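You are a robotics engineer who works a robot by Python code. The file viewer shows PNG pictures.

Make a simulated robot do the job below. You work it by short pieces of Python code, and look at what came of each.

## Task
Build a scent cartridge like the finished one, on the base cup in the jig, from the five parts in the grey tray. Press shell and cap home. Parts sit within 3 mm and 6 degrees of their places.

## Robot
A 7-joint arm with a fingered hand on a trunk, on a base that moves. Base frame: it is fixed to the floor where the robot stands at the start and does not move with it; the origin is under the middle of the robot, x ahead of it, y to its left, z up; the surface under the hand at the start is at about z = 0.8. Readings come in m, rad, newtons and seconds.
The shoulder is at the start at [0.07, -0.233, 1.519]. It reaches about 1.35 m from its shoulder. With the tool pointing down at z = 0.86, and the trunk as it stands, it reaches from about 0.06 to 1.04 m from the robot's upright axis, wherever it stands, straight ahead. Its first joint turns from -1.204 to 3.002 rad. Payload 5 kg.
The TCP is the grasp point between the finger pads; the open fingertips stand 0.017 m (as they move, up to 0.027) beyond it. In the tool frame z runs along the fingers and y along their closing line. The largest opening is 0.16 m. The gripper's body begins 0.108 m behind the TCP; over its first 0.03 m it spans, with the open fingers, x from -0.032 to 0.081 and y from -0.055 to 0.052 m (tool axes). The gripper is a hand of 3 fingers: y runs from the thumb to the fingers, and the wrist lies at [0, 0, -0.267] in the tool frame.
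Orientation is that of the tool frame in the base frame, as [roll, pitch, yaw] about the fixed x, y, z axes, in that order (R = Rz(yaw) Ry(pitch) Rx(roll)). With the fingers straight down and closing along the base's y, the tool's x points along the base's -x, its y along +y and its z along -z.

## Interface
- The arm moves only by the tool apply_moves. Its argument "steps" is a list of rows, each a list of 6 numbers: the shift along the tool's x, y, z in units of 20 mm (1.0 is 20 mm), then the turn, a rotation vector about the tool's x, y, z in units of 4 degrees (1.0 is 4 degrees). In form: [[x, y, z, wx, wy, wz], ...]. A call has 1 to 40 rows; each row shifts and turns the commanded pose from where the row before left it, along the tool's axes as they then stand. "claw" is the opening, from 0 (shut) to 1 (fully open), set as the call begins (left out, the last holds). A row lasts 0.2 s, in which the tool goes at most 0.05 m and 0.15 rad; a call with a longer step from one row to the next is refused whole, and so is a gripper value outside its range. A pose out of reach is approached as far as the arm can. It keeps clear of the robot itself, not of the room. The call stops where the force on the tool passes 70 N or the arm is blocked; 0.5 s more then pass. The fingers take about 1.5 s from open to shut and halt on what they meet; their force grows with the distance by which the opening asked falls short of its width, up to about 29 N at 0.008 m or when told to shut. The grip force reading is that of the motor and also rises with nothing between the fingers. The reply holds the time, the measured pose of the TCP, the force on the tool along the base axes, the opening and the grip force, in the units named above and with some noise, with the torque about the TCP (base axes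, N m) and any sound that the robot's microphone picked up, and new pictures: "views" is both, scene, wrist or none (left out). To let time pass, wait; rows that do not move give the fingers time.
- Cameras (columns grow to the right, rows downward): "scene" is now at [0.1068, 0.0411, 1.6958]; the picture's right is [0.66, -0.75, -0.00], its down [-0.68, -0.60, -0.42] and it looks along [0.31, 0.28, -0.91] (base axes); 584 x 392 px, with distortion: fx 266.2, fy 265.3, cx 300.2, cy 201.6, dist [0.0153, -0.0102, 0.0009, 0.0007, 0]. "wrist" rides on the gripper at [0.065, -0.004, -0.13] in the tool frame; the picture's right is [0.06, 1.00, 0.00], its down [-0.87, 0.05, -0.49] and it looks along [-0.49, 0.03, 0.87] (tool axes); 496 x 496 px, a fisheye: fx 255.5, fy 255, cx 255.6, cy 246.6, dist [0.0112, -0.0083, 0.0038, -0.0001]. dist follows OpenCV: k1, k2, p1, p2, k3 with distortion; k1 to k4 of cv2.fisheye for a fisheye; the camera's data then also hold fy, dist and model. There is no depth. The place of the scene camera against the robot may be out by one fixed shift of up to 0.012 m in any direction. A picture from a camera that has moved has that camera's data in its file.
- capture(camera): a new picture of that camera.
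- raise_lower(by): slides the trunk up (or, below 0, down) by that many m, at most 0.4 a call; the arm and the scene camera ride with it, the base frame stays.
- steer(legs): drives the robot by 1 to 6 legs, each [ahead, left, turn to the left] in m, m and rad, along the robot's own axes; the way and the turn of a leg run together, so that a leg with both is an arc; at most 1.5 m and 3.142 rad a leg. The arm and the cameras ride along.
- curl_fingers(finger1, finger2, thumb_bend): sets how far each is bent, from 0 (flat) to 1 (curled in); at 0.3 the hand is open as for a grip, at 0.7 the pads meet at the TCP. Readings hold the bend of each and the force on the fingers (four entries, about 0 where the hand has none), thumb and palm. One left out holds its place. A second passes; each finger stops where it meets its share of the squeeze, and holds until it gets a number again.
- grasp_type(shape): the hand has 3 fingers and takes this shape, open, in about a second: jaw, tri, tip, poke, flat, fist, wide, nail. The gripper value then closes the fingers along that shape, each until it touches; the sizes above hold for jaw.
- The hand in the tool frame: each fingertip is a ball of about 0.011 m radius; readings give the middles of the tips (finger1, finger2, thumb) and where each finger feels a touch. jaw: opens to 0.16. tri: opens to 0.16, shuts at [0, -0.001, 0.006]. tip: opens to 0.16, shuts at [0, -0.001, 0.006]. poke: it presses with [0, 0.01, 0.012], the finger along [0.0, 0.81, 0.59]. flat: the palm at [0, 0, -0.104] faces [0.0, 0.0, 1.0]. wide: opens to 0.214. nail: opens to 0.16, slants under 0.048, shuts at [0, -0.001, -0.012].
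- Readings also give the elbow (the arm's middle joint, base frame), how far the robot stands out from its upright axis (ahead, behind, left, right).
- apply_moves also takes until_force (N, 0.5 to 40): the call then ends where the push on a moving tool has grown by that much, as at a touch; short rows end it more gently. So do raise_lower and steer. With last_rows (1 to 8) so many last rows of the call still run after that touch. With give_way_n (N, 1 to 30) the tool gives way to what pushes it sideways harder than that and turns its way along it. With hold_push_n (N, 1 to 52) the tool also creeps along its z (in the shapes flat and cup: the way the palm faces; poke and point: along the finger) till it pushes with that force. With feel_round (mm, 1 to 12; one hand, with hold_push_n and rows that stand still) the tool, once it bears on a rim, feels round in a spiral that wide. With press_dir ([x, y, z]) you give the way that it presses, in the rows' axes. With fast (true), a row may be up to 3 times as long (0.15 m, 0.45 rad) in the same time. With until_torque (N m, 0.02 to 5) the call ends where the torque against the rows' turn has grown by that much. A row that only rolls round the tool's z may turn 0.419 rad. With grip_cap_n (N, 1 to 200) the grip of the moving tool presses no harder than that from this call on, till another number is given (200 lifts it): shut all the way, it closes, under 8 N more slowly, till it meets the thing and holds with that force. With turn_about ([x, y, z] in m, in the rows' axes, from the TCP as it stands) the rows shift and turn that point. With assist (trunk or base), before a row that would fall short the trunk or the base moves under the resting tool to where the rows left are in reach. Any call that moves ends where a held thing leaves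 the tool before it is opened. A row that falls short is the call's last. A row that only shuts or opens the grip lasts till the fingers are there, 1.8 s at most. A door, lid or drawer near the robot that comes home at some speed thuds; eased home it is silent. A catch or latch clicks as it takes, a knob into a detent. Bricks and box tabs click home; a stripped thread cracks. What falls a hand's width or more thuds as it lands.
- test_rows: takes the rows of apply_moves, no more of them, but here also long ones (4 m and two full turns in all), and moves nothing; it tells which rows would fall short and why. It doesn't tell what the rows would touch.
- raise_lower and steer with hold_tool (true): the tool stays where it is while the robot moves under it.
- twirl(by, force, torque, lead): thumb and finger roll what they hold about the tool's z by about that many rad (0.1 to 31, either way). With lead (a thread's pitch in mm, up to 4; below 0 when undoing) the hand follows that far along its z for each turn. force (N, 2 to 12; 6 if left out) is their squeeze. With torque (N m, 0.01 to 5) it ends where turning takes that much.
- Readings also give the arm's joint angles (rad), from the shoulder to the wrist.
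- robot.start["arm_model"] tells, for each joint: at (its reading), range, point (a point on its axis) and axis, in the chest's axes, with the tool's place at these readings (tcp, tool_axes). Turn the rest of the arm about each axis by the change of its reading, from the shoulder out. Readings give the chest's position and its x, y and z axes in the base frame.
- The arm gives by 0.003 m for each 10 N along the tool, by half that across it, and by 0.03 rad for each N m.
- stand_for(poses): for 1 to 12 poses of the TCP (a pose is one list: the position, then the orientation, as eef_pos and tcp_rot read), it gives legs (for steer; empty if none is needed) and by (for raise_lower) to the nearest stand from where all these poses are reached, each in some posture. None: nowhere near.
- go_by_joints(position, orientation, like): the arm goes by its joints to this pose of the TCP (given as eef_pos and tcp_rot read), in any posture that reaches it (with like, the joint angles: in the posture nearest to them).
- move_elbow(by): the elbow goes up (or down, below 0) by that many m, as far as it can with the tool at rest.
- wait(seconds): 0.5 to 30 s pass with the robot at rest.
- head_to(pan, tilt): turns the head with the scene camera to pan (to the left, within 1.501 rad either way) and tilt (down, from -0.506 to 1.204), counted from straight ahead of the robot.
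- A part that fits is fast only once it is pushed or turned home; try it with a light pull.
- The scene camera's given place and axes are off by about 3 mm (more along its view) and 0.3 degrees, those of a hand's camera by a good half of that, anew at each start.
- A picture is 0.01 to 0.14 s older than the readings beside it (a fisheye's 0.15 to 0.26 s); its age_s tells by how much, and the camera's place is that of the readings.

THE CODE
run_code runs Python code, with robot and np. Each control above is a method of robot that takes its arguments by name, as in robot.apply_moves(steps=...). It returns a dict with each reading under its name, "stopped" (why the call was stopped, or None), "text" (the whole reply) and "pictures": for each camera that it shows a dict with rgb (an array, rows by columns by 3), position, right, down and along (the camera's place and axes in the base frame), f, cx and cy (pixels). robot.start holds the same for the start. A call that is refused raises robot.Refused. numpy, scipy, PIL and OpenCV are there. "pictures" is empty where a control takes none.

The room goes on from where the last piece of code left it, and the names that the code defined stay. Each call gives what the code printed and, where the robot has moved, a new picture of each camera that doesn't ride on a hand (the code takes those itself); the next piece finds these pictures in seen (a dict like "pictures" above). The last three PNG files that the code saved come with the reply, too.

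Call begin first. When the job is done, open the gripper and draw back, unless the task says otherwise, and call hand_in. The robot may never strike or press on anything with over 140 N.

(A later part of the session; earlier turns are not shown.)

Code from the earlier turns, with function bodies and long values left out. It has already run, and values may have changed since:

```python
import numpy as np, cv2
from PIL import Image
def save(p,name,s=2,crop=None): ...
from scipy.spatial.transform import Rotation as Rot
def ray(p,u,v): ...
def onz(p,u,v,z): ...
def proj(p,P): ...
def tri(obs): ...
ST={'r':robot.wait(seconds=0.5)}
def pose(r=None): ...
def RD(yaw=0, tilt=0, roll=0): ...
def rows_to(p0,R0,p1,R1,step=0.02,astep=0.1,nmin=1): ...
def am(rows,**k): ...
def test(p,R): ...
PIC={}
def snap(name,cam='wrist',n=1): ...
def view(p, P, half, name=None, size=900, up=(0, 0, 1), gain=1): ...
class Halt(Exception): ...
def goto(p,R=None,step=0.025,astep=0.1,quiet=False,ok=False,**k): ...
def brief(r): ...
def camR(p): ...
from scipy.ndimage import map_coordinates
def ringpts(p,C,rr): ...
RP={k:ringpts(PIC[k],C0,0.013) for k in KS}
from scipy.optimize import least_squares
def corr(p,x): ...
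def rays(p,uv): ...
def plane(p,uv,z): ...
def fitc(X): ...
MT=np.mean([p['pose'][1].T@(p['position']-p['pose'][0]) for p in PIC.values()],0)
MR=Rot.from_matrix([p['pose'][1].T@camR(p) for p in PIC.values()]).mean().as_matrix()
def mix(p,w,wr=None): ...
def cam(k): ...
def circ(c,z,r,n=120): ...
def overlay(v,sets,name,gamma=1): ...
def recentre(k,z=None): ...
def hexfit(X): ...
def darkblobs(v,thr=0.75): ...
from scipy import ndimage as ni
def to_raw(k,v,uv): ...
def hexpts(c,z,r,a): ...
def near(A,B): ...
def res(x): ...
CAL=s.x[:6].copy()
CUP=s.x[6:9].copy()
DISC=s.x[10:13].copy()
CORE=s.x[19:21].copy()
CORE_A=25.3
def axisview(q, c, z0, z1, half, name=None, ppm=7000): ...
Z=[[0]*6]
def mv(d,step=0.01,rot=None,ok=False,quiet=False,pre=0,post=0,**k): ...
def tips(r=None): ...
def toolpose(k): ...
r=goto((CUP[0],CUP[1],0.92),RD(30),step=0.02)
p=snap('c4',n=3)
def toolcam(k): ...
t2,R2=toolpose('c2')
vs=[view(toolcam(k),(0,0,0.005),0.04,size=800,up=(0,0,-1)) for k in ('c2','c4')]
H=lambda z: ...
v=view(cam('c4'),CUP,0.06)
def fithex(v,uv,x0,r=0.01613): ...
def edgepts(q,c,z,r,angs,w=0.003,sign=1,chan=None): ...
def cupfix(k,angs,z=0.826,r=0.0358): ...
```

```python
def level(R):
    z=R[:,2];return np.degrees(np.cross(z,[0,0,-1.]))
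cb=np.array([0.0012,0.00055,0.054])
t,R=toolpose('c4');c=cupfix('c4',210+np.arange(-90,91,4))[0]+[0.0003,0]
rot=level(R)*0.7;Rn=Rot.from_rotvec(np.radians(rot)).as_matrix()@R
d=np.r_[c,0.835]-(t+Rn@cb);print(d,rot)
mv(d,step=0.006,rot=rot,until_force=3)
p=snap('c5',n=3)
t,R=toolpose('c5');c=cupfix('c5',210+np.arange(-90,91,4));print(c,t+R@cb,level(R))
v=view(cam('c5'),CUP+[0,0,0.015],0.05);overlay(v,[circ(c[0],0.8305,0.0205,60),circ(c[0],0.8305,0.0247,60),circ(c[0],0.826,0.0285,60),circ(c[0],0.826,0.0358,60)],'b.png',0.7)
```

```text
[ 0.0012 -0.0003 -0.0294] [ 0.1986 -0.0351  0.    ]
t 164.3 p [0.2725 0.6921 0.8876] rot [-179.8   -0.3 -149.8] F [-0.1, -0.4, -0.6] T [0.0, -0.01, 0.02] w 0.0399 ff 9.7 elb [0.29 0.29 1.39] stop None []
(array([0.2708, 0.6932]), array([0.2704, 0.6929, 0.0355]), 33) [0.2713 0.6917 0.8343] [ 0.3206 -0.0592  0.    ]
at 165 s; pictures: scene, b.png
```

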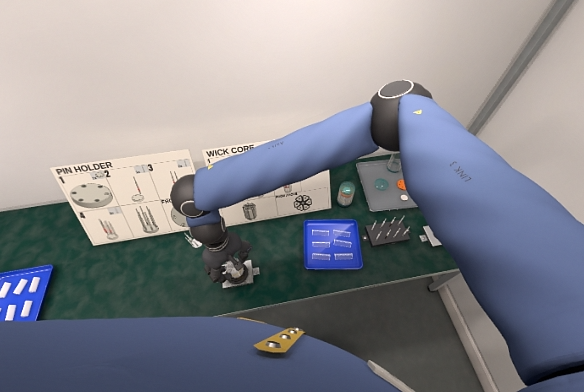

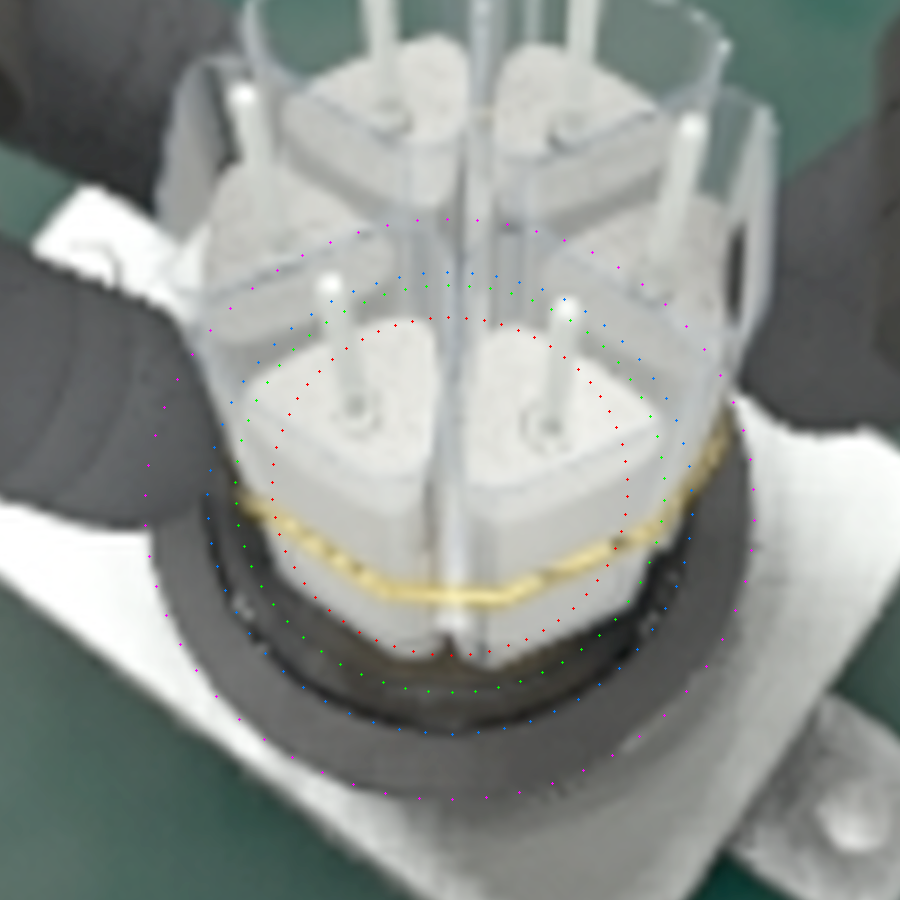

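```python
def corealign(k):
    snap(k,n=2);t,R=toolpose(k);c=cupfix(k,210+np.arange(-90,91,4))[0]+[0.0003,0];d=c-(t+R@cb)[:2];print('off',d*1000,'bottom z',(t+R@cb)[2],level(R));return d
mv([-0.0002,0.0014,0],post=1)
d=corealign('c6')
if np.hypot(*d)>0.0004:
    mv([*d,0],post=1);d=corealign('c7')
r=mv([0,0,-0.015],step=0.001,until_force=3,ok=True)
d=corealign('c8');print(ST['r']['text'])
view(cam('c8'),CUP+[0,0,0.015],0.05,'a.png')
```

```text
t 165.3 p [0.2749 0.6938 0.8881] rot [-179.8   -0.2 -149.8] F [1.0, -0.4, 0.0] T [-0.01, -0.01, -0.01] w 0.0399 ff 10.3 elb [0.29 0.29 1.39] stop None []
off [-0.8455 -0.6223] bottom z 0.833939065951298 [ 0.283 -0.085  0.   ]
t 166.3 p [0.2715 0.6937 0.8879] rot [-179.8   -0.2 -149.8] F [0.2, 0.1, -0.4] T [-0.01, 0.02, 0.0] w 0.0399 ff 10.3 elb [0.29 0.29 1.38] stop None []
off [0.2989 0.2221] bottom z 0.834342617264253 [ 0.2834 -0.0754  0.    ]
t 170.7 p [0.2727 0.6936 0.876 ] rot [-179.9   -0.2 -149.8] F [0.6, 0.3, 1.3] T [0.02, 0.01, 0.03] w 0.0399 ff 10.2 elb [0.29 0.3  1.38] stop stopped in row 16: the force on the tool changed by as much as was asked; the commanded pose now lies on the row's line, as far along as the tool got []
off [-0.0759  0.8713] bottom z 0.8222253210137362 [ 0.2053 -0.095   0.    ]
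time_s: 171.3
eef_pos: [0.2727, 0.6936, 0.876]
tcp_rot: [-3.139, -0.004, -2.615]
force: [0.4, 0.5, 1.3]
mean force: [-0.11, 0.84, 0.64]
ft_torque: [0.0, 0.0, -0.02]
width: 0.0399
finger_force: 10.0
shape: jaw
bend: [0.6, 0.61, 0.6]
finger forces: [5.2, 4.7, 0.1, 0.0, 9.0, 0.0]
fingertips: [[0.0153, 0.0294, 0.0061], [-0.015, 0.0295, 0.0061], [0.0003, -0.032, 0.005]]
touch: [[0.0106, 0.0231, 0.0058], [-0.0103, 0.0214, 0.0059], [0.0004, -0.0233, 0.0055]]
joint angles: [1.318, -0.412, -2.04, 1.73, -1.251, -0.288, 1.023]
elbow: [0.2889, 0.2962, 1.375]
trunk travel left (down, up): [-0.908, 0.032]
robot x, y, heading: [-0.1798, 0.5884, -0.602]
stands out: [0.643, 0.28, 0.43, 0.324]
chest position: [-0.1734, 0.5858, 1.5168]
chest axes: [[0.8231, -0.5679, -0.0036], [0.5679, 0.8231, -0.0005], [0.0032, -0.0017, 1.0]]
head pan, tilt: [0.4, 0.998]
stops so far: 3
at 171 s; pictures: scene, a.png
```

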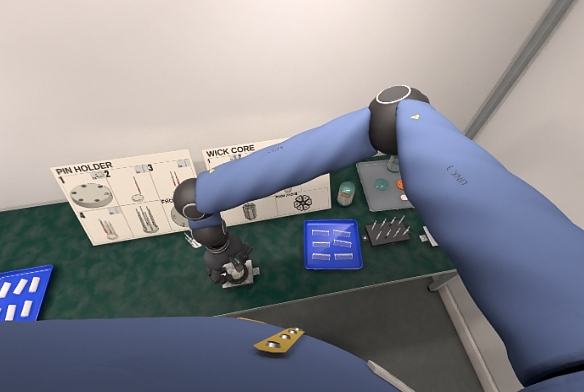

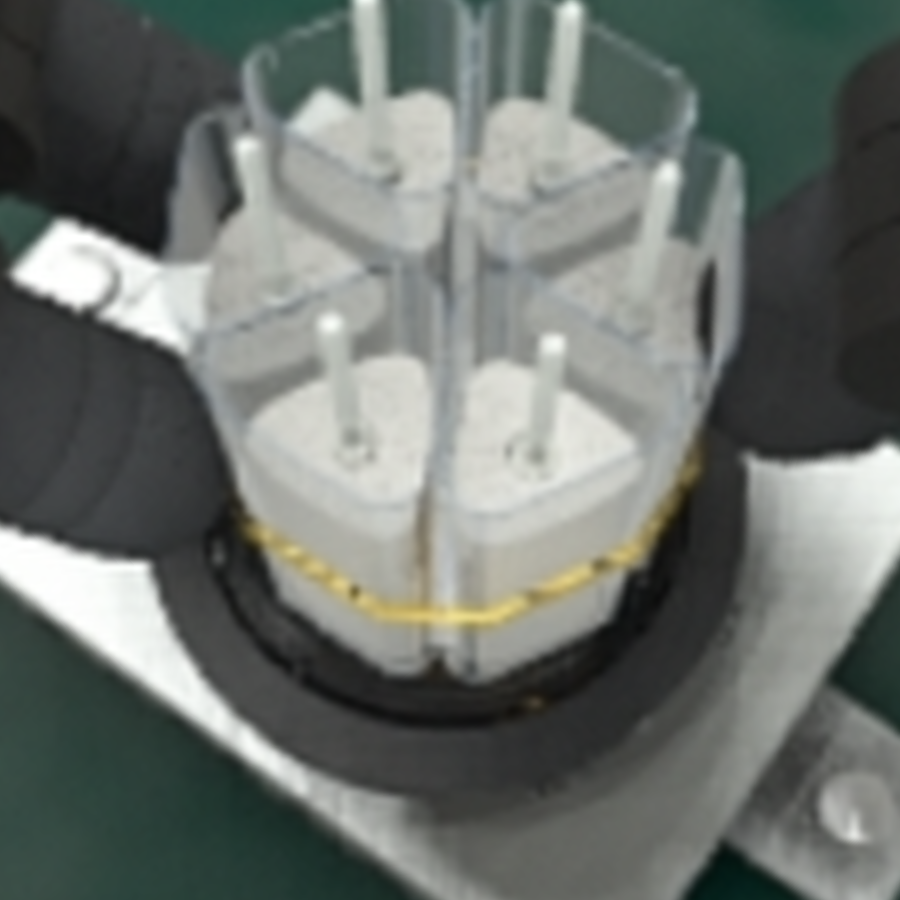

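```python
r=am(Z*5,hold_push_n=4);brief(r)
r=am(Z*5,claw=0.45);brief(r)
snap('d0',n=3)
mv([0,0,0.045],step=0.008)
am(Z*3,claw=1.0)
snap('d1',n=3)
CT0=np.r_[CUP[:2],0.885]
goto(CUP[:2].tolist()+[0.925],RD(-30));snap('d2',n=3)
goto((0.29,0.71,0.93),RD(45,35));snap('d3',n=3)
ims=[view(cam(k),CT0,0.04,size=700)['rgb'] for k in ('d0','d1','d2','d3')]
Image.fromarray(np.vstack([np.hstack(ims[:2]),np.hstack(ims[2:])])).save('a.png')
view(cam('d3'),CT0-[0,0,0.025],0.06,'b.png');
```

```text
t 172.4 p [0.2726 0.6933 0.8756] rot [-179.9   -0.2 -149.8] F [-1.3, 1.8, 3.9] T [0.04, 0.0, 0.01] w 0.04 ff 10.1 elb [0.29 0.29 1.38] stop None []
t 175.0 p [0.2727 0.6933 0.8756] rot [-179.8   -0.2 -149.8] F [-0.2, 0.1, 0.0] T [-0.02, 0.01, 0.02] w 0.071 ff 0.1 elb [0.29 0.29 1.38] stop None []
t 177.1 p [0.2721 0.6929 0.9194] rot [-179.7   -0.1 -149.9] F [-0.1, 0.7, 0.4] T [0.01, 0.01, 0.01] w 0.071 ff 0.1 elb [0.29 0.29 1.4 ] stop None []
t 182.1 p [0.2721 0.6933 0.9248] rot [-179.7    0.   150.1] F [-0.4, -0.5, -0.2] T [-0.01, 0.0, 0.03] w 0.1597 ff 0.1 elb [0.3  0.29 1.41] stop None []
t 186.6 p [0.2899 0.7101 0.9285] rot [ 179.9   35.1 -135.4] F [0.4, -0.6, 0.0] T [-0.02, 0.03, 0.0] w 0.1597 ff 0.1 elb [0.25 0.15 1.36] stop None []
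at 187 s; pictures: scene, a.png, b.png
```

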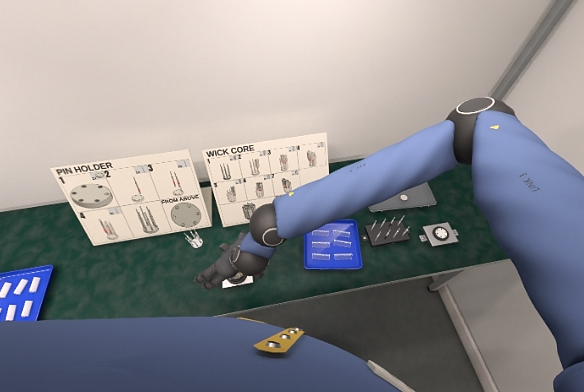

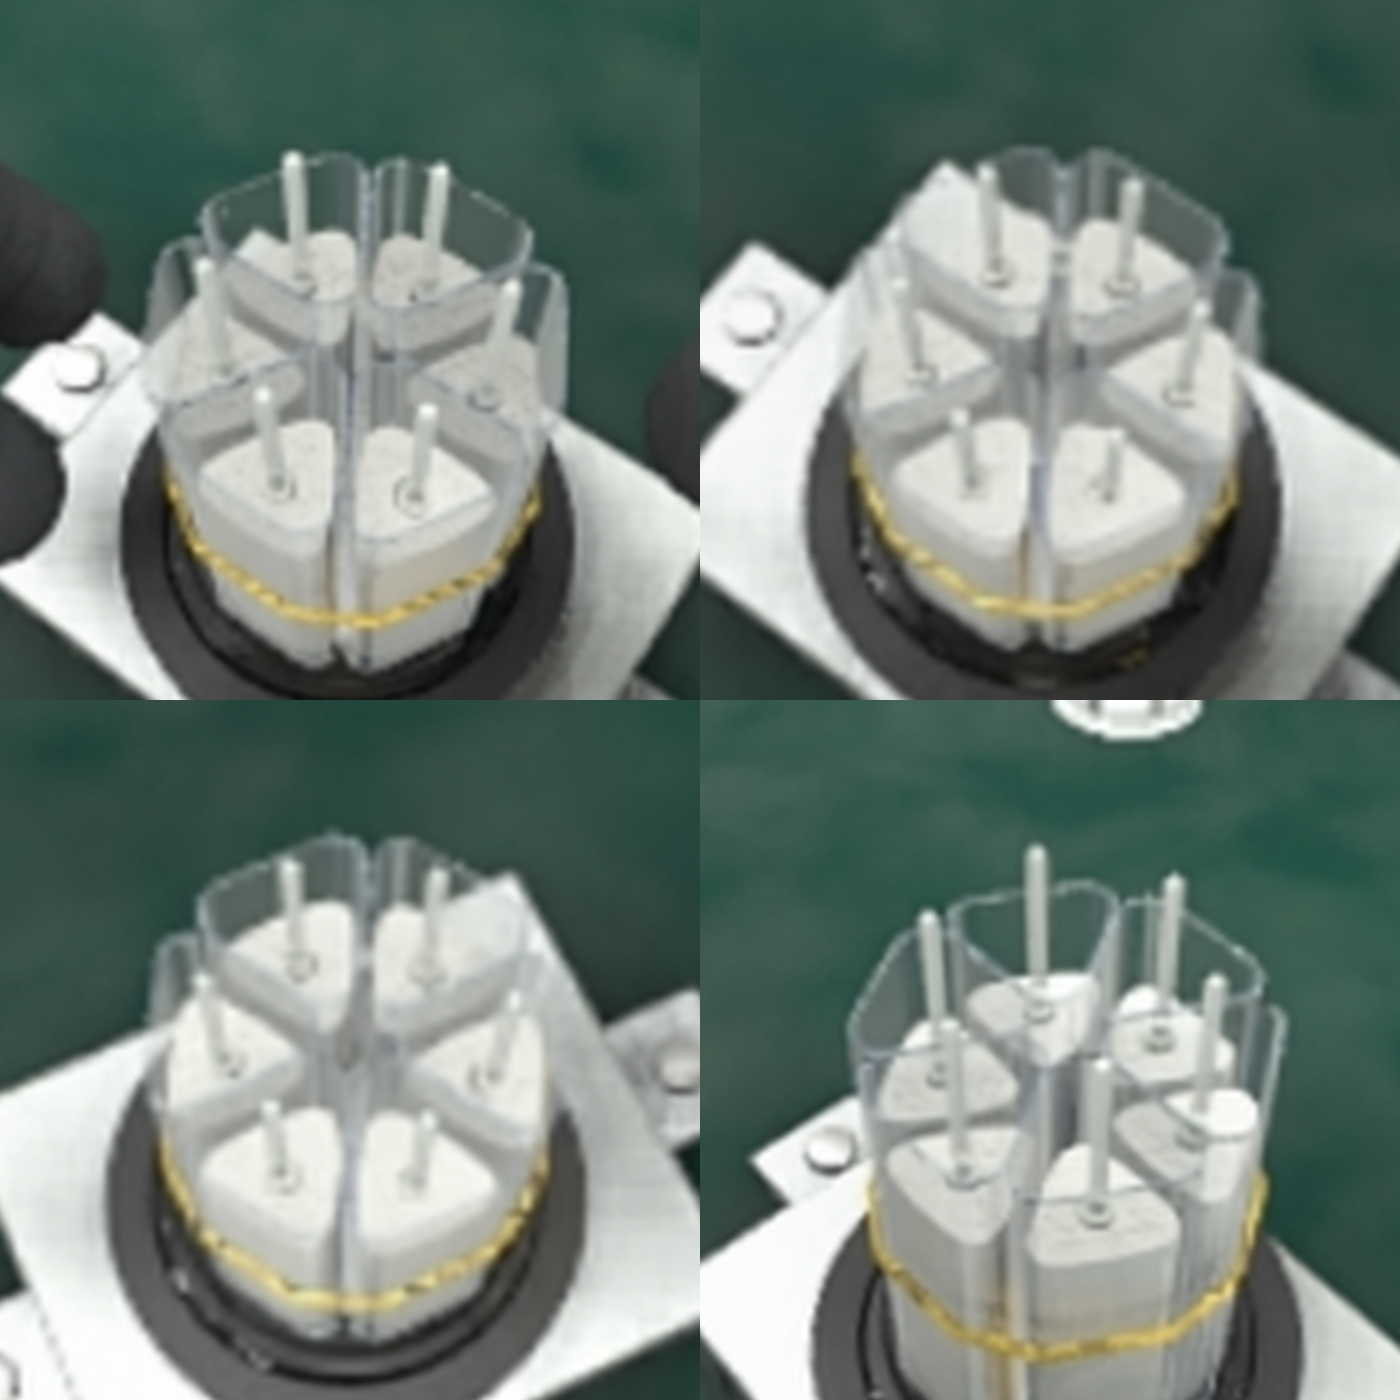

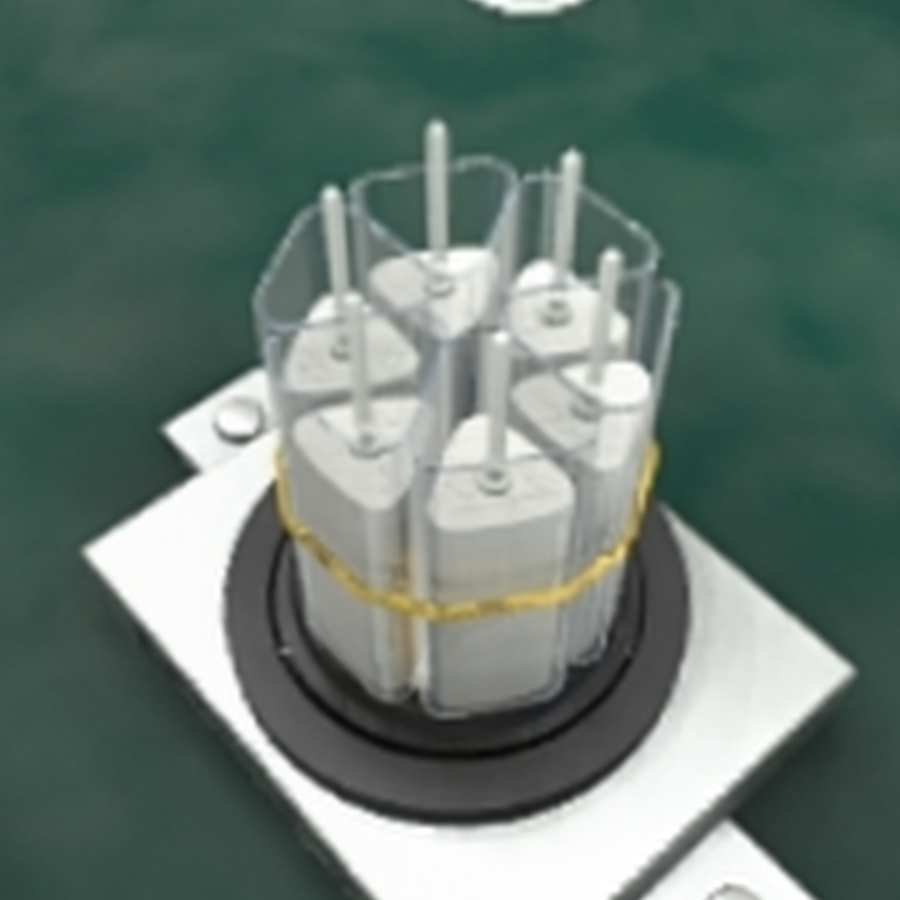

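```python
TP={'d0':[(293,161),(441,173),(512,289),(428,412),(263,396),(204,266)],'d1':[(288,172),(435,186),(502,309),(416,437),(259,414),(201,286)],'d2':[(290,166),(439,176),(513,298),(428,418),(272,406),(203,282)],'d3':[(337,154),(475,182),(517,284),(402,366),(252,328),(230,219)]}
for k,uv in TP.items():
    v=view(cam(k),CT0,0.04,size=700);print(k,fithex(v,uv,[*CUP[:2],0.901,0.0]))
ims=[view(toolcam(k),(0,0,-0.01),0.055,size=800,up=(0,0,-1))['rgb'] for k in ('h_nail','h_jaw')]
Image.fromarray((255*(np.hstack(ims)/255.)**0.6).astype(np.uint8)).save('a.png')
v=view(cam('c2'),DISC,0.035,size=600);b,full=darkblobs(v,0.8);print(fithex(v,[q[:2] for q in b],[*DISC,0.0215]))
goto((0.29,0.68,0.98),RD(10,0))
goto((0.31,0.35,0.99),RD(0,0))
goto((0.36,0.05,0.97),RD(0,0))
```

```text
d0 (array([272.027 , 693.2092, 900.6345,   0.0037]), np.float64(3.754192846468868))
d1 (array([271.5042, 693.6771, 900.0793,  -0.4355]), np.float64(6.269943324271935))
d2 (array([272.2958, 692.4561, 900.1035,   0.3946]), np.float64(3.7491804573286913))
d3 (array([273.053 , 692.4284, 900.382 ,  -0.1392]), np.float64(3.2691104125821653))
(array([512.4097,  -7.8165, 810.2732,  21.5766]), np.float64(0.48698277411347135))
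t 189.5 p [0.2906 0.6811 0.9813] rot [-180.     0.  -169.6] F [0.7, 0.2, 0.0] T [0.01, 0.01, -0.01] w 0.1597 ff 0.0 elb [0.3  0.28 1.45] stop None []
t 193.4 p [0.309  0.3474 0.9905] rot [180.    0.2 179.7] F [-0.7, 0.1, 0.2] T [-0.02, 0.03, 0.03] w 0.1597 ff 0.1 elb [ 0.17 -0.01  1.52] stop None []
t 197.1 p [0.3593 0.0501 0.9684] rot [-179.9   -0.2 -179.7] F [-0.3, 0.1, 0.5] T [0.0, 0.01, 0.02] w 0.1597 ff 0.0 elb [ 0.03 -0.13  1.54] stop None []
at 197 s; pictures: scene, a.png
```

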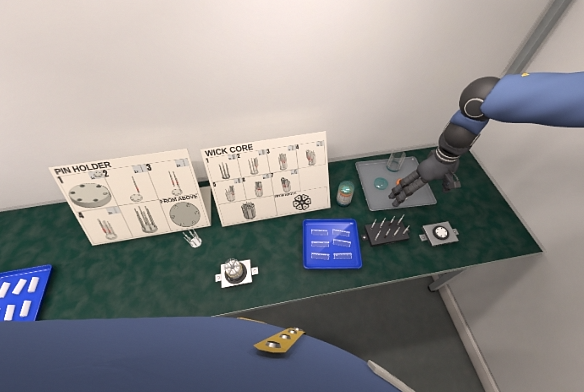

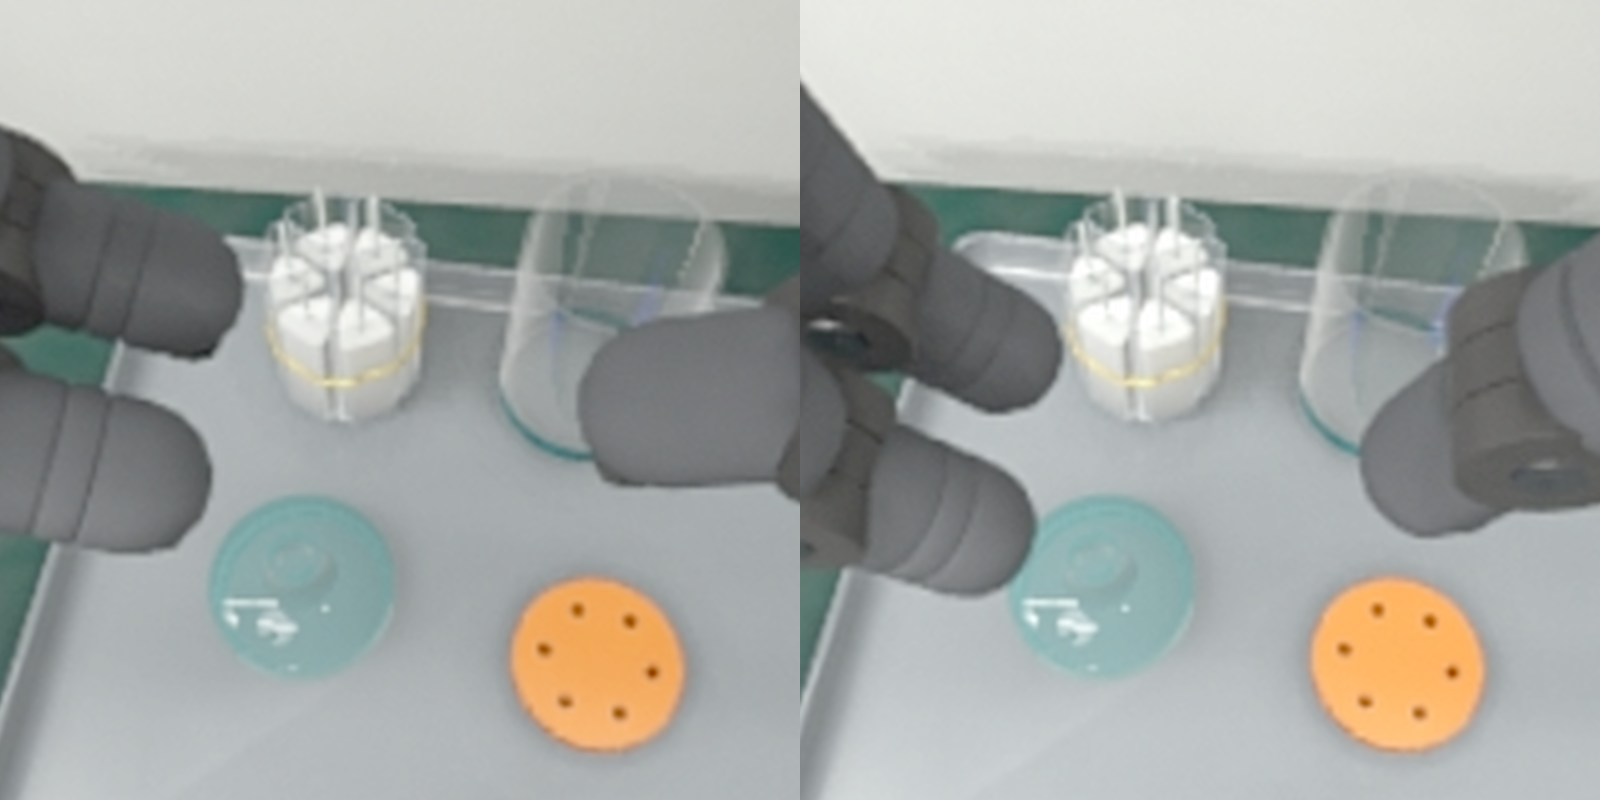

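```python
PINS=np.array([0.2722,0.6929,0.9003])
ST['r']=robot.grasp_type(shape='nail');am(Z*4,claw=0.31);tips()
Rg=RD(33)
goto((0.512,-0.008,0.93),Rg,step=0.02)
goto((0.512,-0.008,0.835),Rg,step=0.012)
def discfix(k,c0=DISC,a0=0.0215):
    v=view(cam(k),c0,0.035,size=600);b,full=darkblobs(v,0.8)
    x,e=fithex(v,[q[:2] for q in b],[*c0,a0]);t,R=toolpose(k);print(len(b),'holes',x,e,'in tool',R.T@(x[:3]/1000-t)*1000,'level',level(R));return x
p=snap('e1',n=3);save(p,'a.png');x=discfix('e1');tips()
```

```text
tips [[14.6, 35.5, -11.3], [-15.0, 34.7, -11.2], [0.4, -37.0, -11.9]] ff [0.0, 0.0, 0.1, 0.0, 0.0, 0.1] w 0.0492
t 203.5 p [ 0.5129 -0.007   0.9311] rot [ 179.7    0.2 -147.3] F [0.0, 1.0, -0.4] T [-0.01, 0.04, 0.01] w 0.0492 ff 0.0 elb [ 0.14 -0.05  1.51] stop None []
t 205.7 p [ 0.5124 -0.0098  0.8333] rot [-180.    -0.1 -147. ] F [-0.5, -0.5, -0.2] T [-0.02, 0.0, 0.03] w 0.0492 ff 0.0 elb [ 0.15 -0.02  1.44] stop None []
6 holes [509.5788 -10.5488 812.8539  21.5654] 9.728175071095592 in tool [ 2.8374  0.8708 20.589 ] level [ 0.0672 -0.0143  0.    ]
tips [[14.6, 35.5, -11.3], [-15.0, 34.7, -11.2], [0.4, -37.0, -11.9]] ff [0.1, 0.0, 0.0, 0.0, 0.1, 0.0] w 0.0492
at 206 s; pictures: scene, a.png
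```

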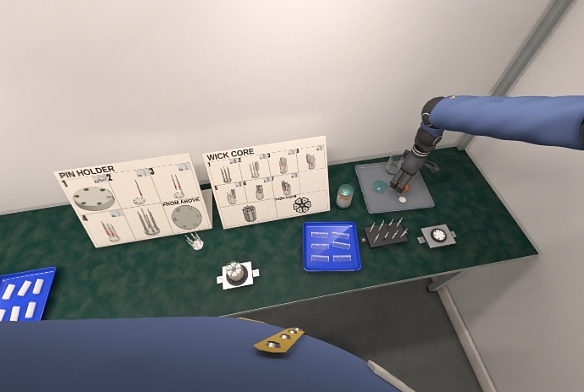

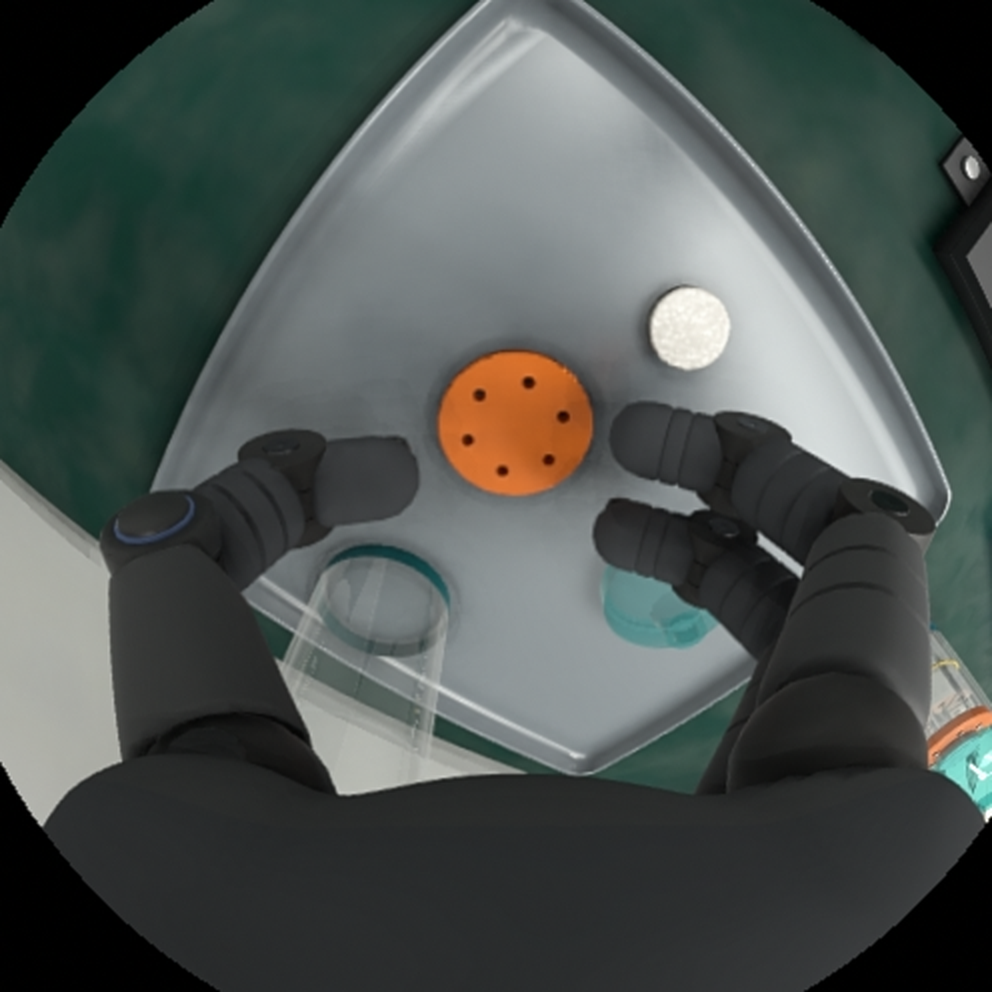

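```python
def holes(v,sc):
    im=v['rgb'].astype(float);org=(im[...,0]-im[...,2])>60
    lab,n=ni.label(org);big=lab==(np.argmax(np.bincount(lab.ravel())[1:])+1);full=ni.binary_fill_holes(big)
    inner=ni.binary_erosion(full,iterations=int(2*sc))
    sat=(im[...,0]-im[...,2]).astype(np.float32);k=int(6.5*sc)|1
    cl=cv2.morphologyEx(sat,cv2.MORPH_CLOSE,cv2.getStructuringElement(cv2.MORPH_ELLIPSE,(k,k)));d=(cl-sat)/np.maximum(cl,1)
    lab,n=ni.label(inner&(d>0.25));out=[]
    for i in range(1,n+1):
        m=lab==i
        if m.sum()>2*sc*sc:
            y,x=ni.center_of_mass(m);out.append((x,y,m.sum()))
    return out,full
def discfix(k,c0=DISC,a0=0.0215):
    v=view(cam(k),c0,0.035,size=600);b,full=holes(v,600/70)
    x,e=fithex(v,[q[:2] for q in b],[*c0,a0]);t,R=toolpose(k);T=R.T@(x[:3]/1000-t);print(len(b),'holes',x,round(e,1),'in tool',T*1000,'level',level(R));return x,T
x,T=discfix('e1');x1=discfix('c2')
t,R=toolpose('e1');want=np.array([0,-0.0003]);d=R@np.r_[T[:2]-want,0];d[2]=0.816-t[2];print(d)
mv(d,step=0.005,until_force=3)
snap('e2',n=3);x,T=discfix('e2');save(PIC['e2'],'a.png')
```

```text
6 holes [510.8331  -9.9454 809.5447  21.45  ] 0.8 in tool [ 1.4541  0.6956 23.8972] level [ 0.0672 -0.0143  0.    ]
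6 holes [512.5305  -7.7376 810.1106  21.5665] 0.8 in tool [124.6031  33.5138  49.1405] level [ 0.0821 -0.0794  0.    ]
[-0.0018  0.     -0.0174]
t 207.5 p [ 0.5088 -0.0099  0.8164] rot [-180.    -0.1 -147. ] F [1.0, -0.7, -0.2] T [-0.01, -0.02, -0.04] w 0.0492 ff 0.1 elb [ 0.16 -0.02  1.43] stop None []
6 holes [509.5502  -9.4993 809.2695  21.2689] 0.7 in tool [-0.3075 -0.0181  6.5945] level [ 0.0679 -0.0375  0.    ]
at 208 s; pictures: scene, a.png
```

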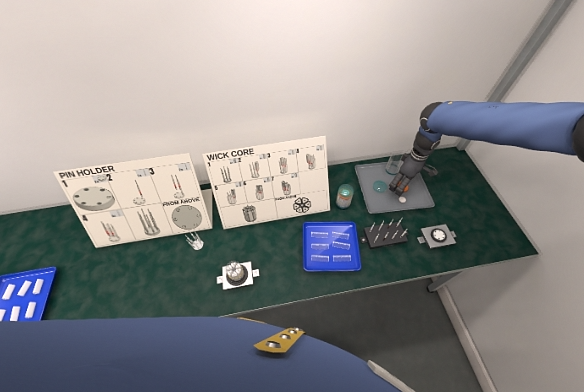

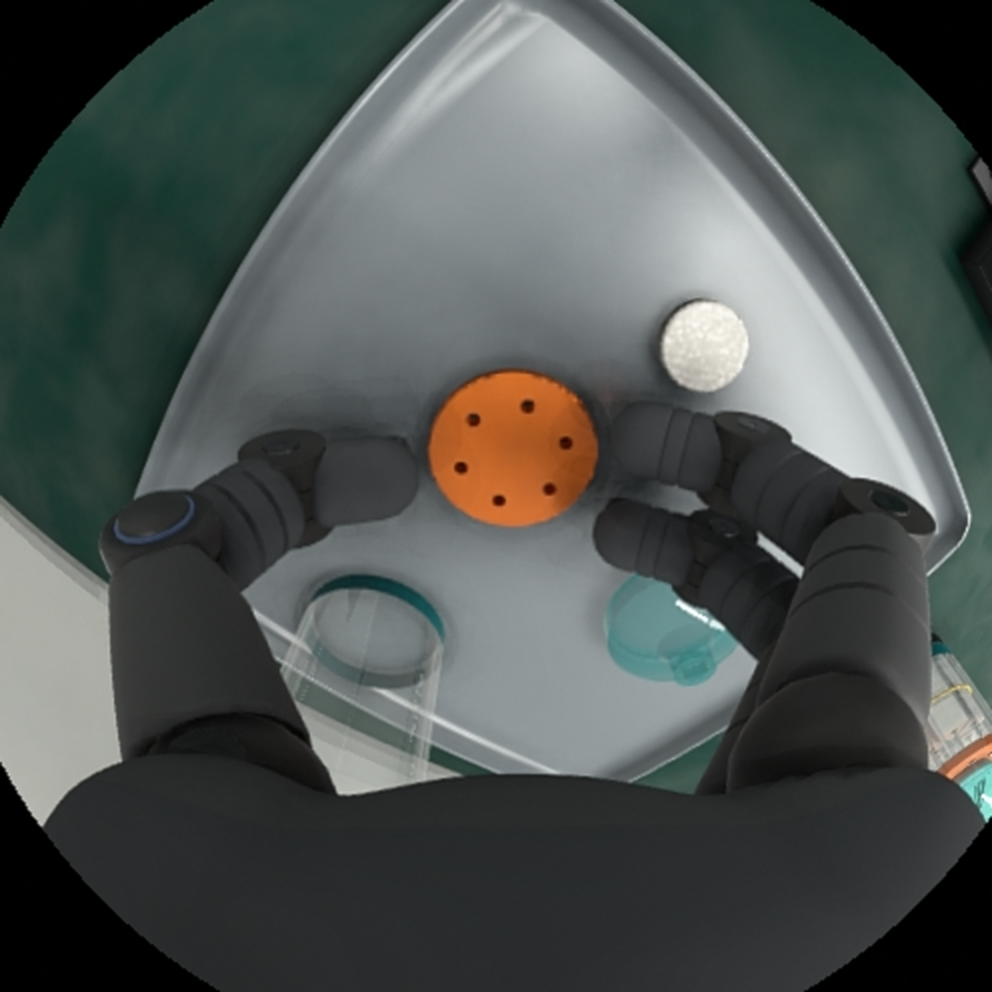

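```python
r=mv([0,0,-0.016],step=0.001,until_force=2.5,ok=True)
snap('e3',n=3);x,T=discfix('e3');print(ST['r']['text'])
v=view(toolcam('e3'),(0,0,-0.005),0.05,size=900,up=(0,0,-1));overlay(v,[],'a.png',0.7);
```

```text
t 211.8 p [ 0.51   -0.0088  0.8066] rot [-180.    -0.1 -147. ] F [-0.5, 0.6, 0.9] T [-0.02, -0.01, 0.0] w 0.0492 ff 0.2 elb [ 0.15 -0.01  1.42] stop stopped in row 16: the force on the tool changed by as much as was asked; the commanded pose now lies on the row's line, as far along as the tool got []
6 holes [510.5484  -8.7696 810.7164  21.319 ] 0.7 in tool [-0.4972 -0.3045 -4.8991] level [ 0.0352 -0.0202  0.    ]
time_s: 212.3
eef_pos: [0.51, -0.0087, 0.8066]
tcp_rot: [-3.141, -0.001, -2.565]
force: [-0.7, -0.2, 0.6]
mean force: [0.08, -0.22, 0.77]
ft_torque: [0.03, 0.01, -0.01]
width: 0.0492
finger_force: 0.0
shape: nail
bend: [0.61, 0.61, 0.46]
finger forces: [0.0, 0.8, 0.1, 0.1, 0.0, 0.1]
fingertips: [[0.0146, 0.0355, -0.0113], [-0.0151, 0.0343, -0.01], [0.0004, -0.037, -0.0119]]
touch: [-, [-0.0162, 0.0308, 0.0016], -]
joint angles: [1.396, 0.185, -2.196, 0.993, -0.918, 0.18, -0.255]
elbow: [0.1527, -0.0131, 1.4153]
trunk travel left (down, up): [-0.924, 0.016]
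robot x, y, heading: [-0.1798, 0.5884, -0.602]
stands out: [0.999, 0.28, 0.28, 0.412]
chest position: [-0.1738, 0.5798, 1.5346]
chest axes: [[0.8231, -0.5679, -0.0057], [0.5679, 0.8231, 0.0025], [0.0033, -0.0052, 1.0]]
head pan, tilt: [0.4, 0.998]
stops so far: 3
at 212 s; pictures: scene, a.png
```

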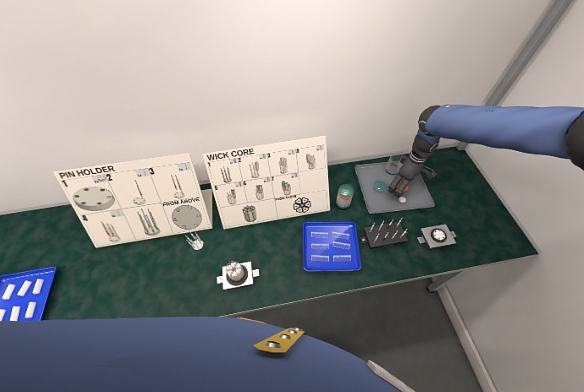

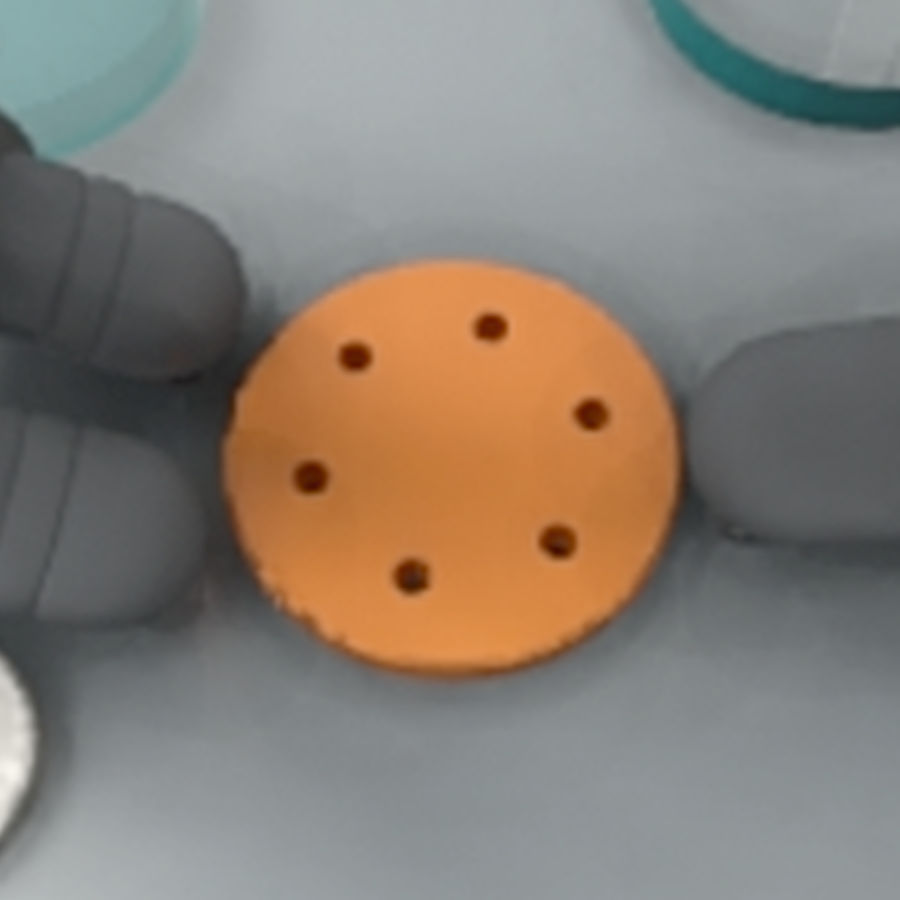

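```python
r=am(Z*4,hold_push_n=3);brief(r);tips()
r=am(Z*6,claw=0.0,grip_cap_n=6,hold_push_n=3);brief(r);tips();print(r.get('touch'))
snap('e4',n=2);x,T=discfix('e4')
r=mv([0,0,0.016],step=0.004);tips();print(r.get('touch'))
snap('e5',n=3);x,T=discfix('e5',DISC+[0,0,0.016])
Image.fromarray(np.hstack([overlay(view(toolcam(k),(0,0,-0.005),0.045,size=750,up=(0,0,-1)),[],None,0.7) for k in('e4','e5')])).save('a.png')
```

```text
t 213.2 p [ 0.5099 -0.0087  0.8063] rot [ 179.9    0.1 -147. ] F [0.1, 0.7, 3.2] T [0.13, 0.03, 0.01] w 0.0492 ff 0.1 elb [ 0.16 -0.01  1.41] stop None []
tips [[14.6, 35.5, -11.3], [-15.7, 35.0, -11.3], [0.4, -37.0, -11.9]] ff [0.7, 2.7, 0.1, 0.0, 0.0, 0.1] w 0.0492
t 215.6 p [ 0.5098 -0.01    0.8039] rot [-180.     0.1 -147. ] F [0.0, 0.9, 3.4] T [0.02, 0.04, -0.04] w 0.0408 ff 4.7 elb [ 0.15 -0.01  1.41] stop None []
tips [[15.3, 31.0, -12.2], [-15.7, 31.5, -11.7], [0.2, -32.5, -13.0]] ff [2.8, 3.9, 0.0, 0.0, 5.3, 0.0] w 0.0408
[[0.0093, 0.0251, -0.0028], [-0.0106, 0.0251, -0.004], [-0.0017, -0.0241, -0.0063]]
6 holes [510.1851  -7.8093 810.5359  20.8921] 0.6 in tool [-1.0317  1.2582 -6.5277] level [0.0292 0.0313 0.    ]
t 217.6 p [ 0.5099 -0.0074  0.8182] rot [-180.    -0.1 -147. ] F [-0.2, 0.2, 0.0] T [-0.03, 0.02, 0.02] w 0.0405 ff 5.7 elb [ 0.15 -0.02  1.43] stop None []
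tips [[15.3, 31.0, -12.2], [-14.7, 30.9, -12.1], [0.2, -32.5, -13.0]] ff [2.7, 3.1, 0.0, 0.0, 5.7, 0.0] w 0.0405
[[0.009, 0.0231, -0.0026], [-0.0088, 0.0244, -0.0042], [-0.0014, -0.0253, -0.0038]]
6 holes [510.6836  -6.6781 823.5448  20.9077] 2.0 in tool [-1.1245  0.5582 -5.2951] level [ 0.0722 -0.0107  0.    ]
at 218 s; pictures: scene, a.png
```

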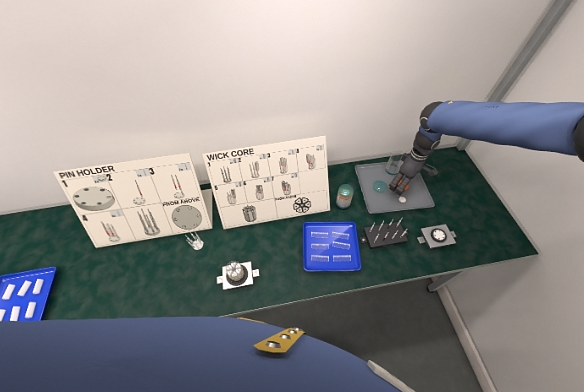

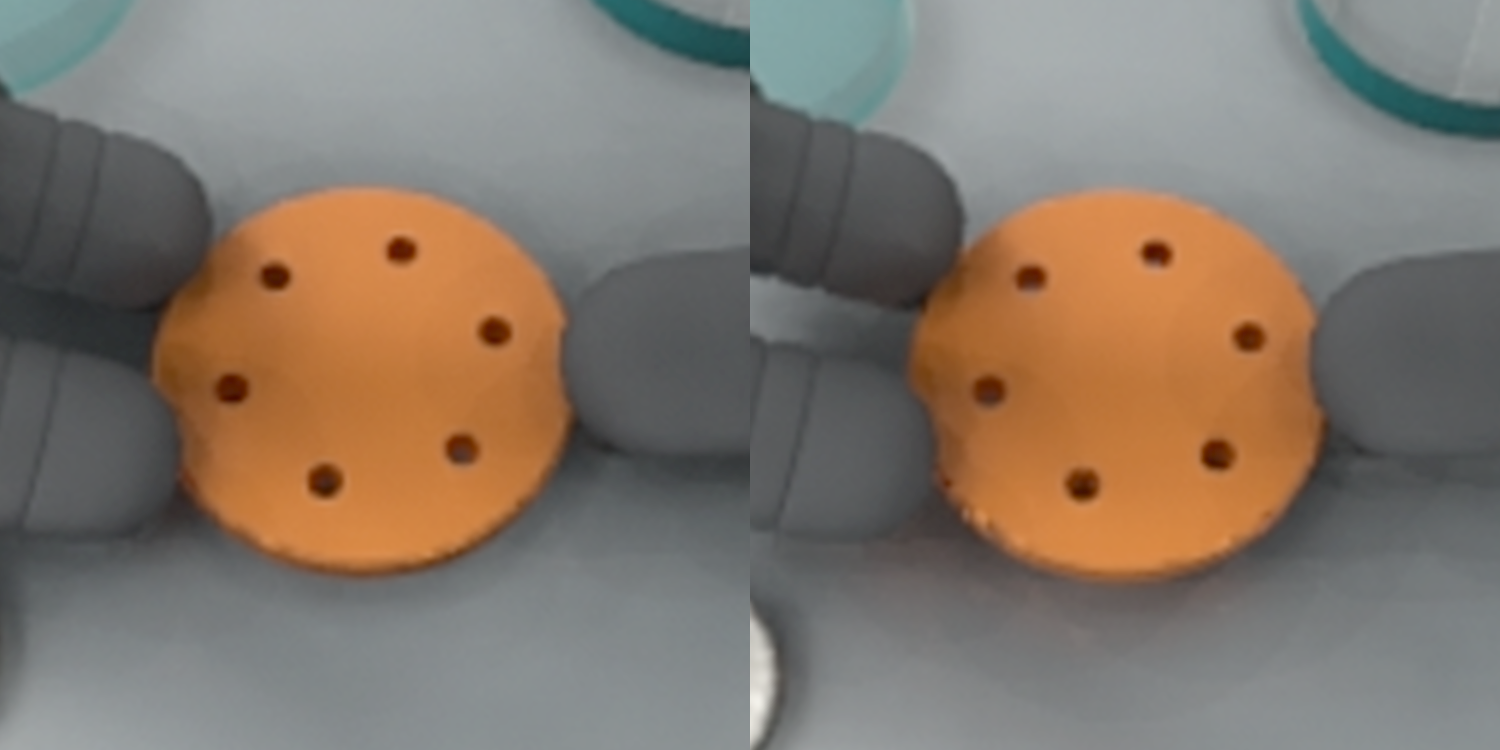

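```python
mv([0,0,0.15],step=0.012);tips()
goto((0.34,0.08,0.97),RD(20),step=0.018)
goto((0.29,0.45,0.97),RD(12.1),step=0.018)
r=goto((PINS[0],PINS[1],0.94),RD(12.1),step=0.018);tips()
snap('e6',n=4)
def discpose(k):
    q=toolcam(k);v=view(q,(0,0,-0.005),0.04,size=800,up=(0,0,-1));b,full=holes(v,10);uv=np.array([h[:2] for h in b])
    def pts(x,X): return X@Rot.from_rotvec(x[3:6]).as_matrix().T+x[:3]
    H=hexpts([0,0],0,0.01613,0)
    s=least_squares(lambda x:near(uv,proj(v,pts(x,H))),[0,0,-0.005,0,0,np.radians(12)],x_scale=[1e-3]*3+[1e-2]*3)
    print(len(b),'disc in tool',s.x[:3]*1000,np.degrees(s.x[3:]),'res',np.abs(s.fun).max().round(1))
    return s.x,v,pts
for k in ('e3','e4','e5','e6'): x,v,pts=discpose(k)
overlay(v,[pts(x,hexpts([0,0],0,0.01613,0)),pts(x,circ([0,0],0,0.025))],'a.png',0.8);save(PIC['e6'],'b.png')
```

```text
t 221.0 p [ 0.5077 -0.0089  0.9688] rot [-179.9   -0.1 -147. ] F [-0.2, -0.1, -0.2] T [0.02, 0.0, 0.0] w 0.0405 ff 6.2 elb [ 0.12 -0.06  1.53] stop None []
tips [[15.3, 31.0, -12.2], [-14.7, 30.9, -12.1], [0.2, -32.5, -13.0]] ff [2.9, 3.0, 0.1, 0.0, 5.4, 0.0] w 0.0405
t 223.8 p [0.3416 0.0796 0.9684] rot [-179.9    0.  -159.9] F [0.3, 0.4, -0.5] T [0.02, -0.01, 0.01] w 0.0405 ff 5.9 elb [ 0.03 -0.13  1.52] stop None []
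t 228.7 p [0.2901 0.4512 0.969 ] rot [-179.8    0.  -167.7] F [0.0, 1.1, -0.6] T [0.03, 0.0, 0.03] w 0.0401 ff 5.9 elb [0.22 0.06 1.48] stop None []
t 232.5 p [0.2755 0.6918 0.9387] rot [-179.9   -0.3 -168.1] F [0.3, 0.5, 0.2] T [0.0, 0.0, 0.02] w 0.0402 ff 5.8 elb [0.29 0.29 1.43] stop None []
tips [[14.6, 31.3, -11.8], [-14.8, 30.9, -12.3], [0.7, -32.5, -12.1]] ff [3.0, 3.6, 0.0, 0.1, 5.9, 0.1] w 0.0402
6 disc in tool [-0.5607 -0.3029 -4.7794] [-0.0611 -0.2423 11.7077] res 0.8
6 disc in tool [-1.1658  1.2598 -6.2704] [-0.4274 -0.3493 12.0572] res 0.5
6 disc in tool [-1.4549  0.5566 -4.6266] [-2.4309 -1.0927 11.6594] res 0.9
6 disc in tool [-1.1914  0.7803 -4.9971] [-2.0933 -0.2063 11.6894] res 0.6
at 233 s; pictures: scene, a.png, b.png
```

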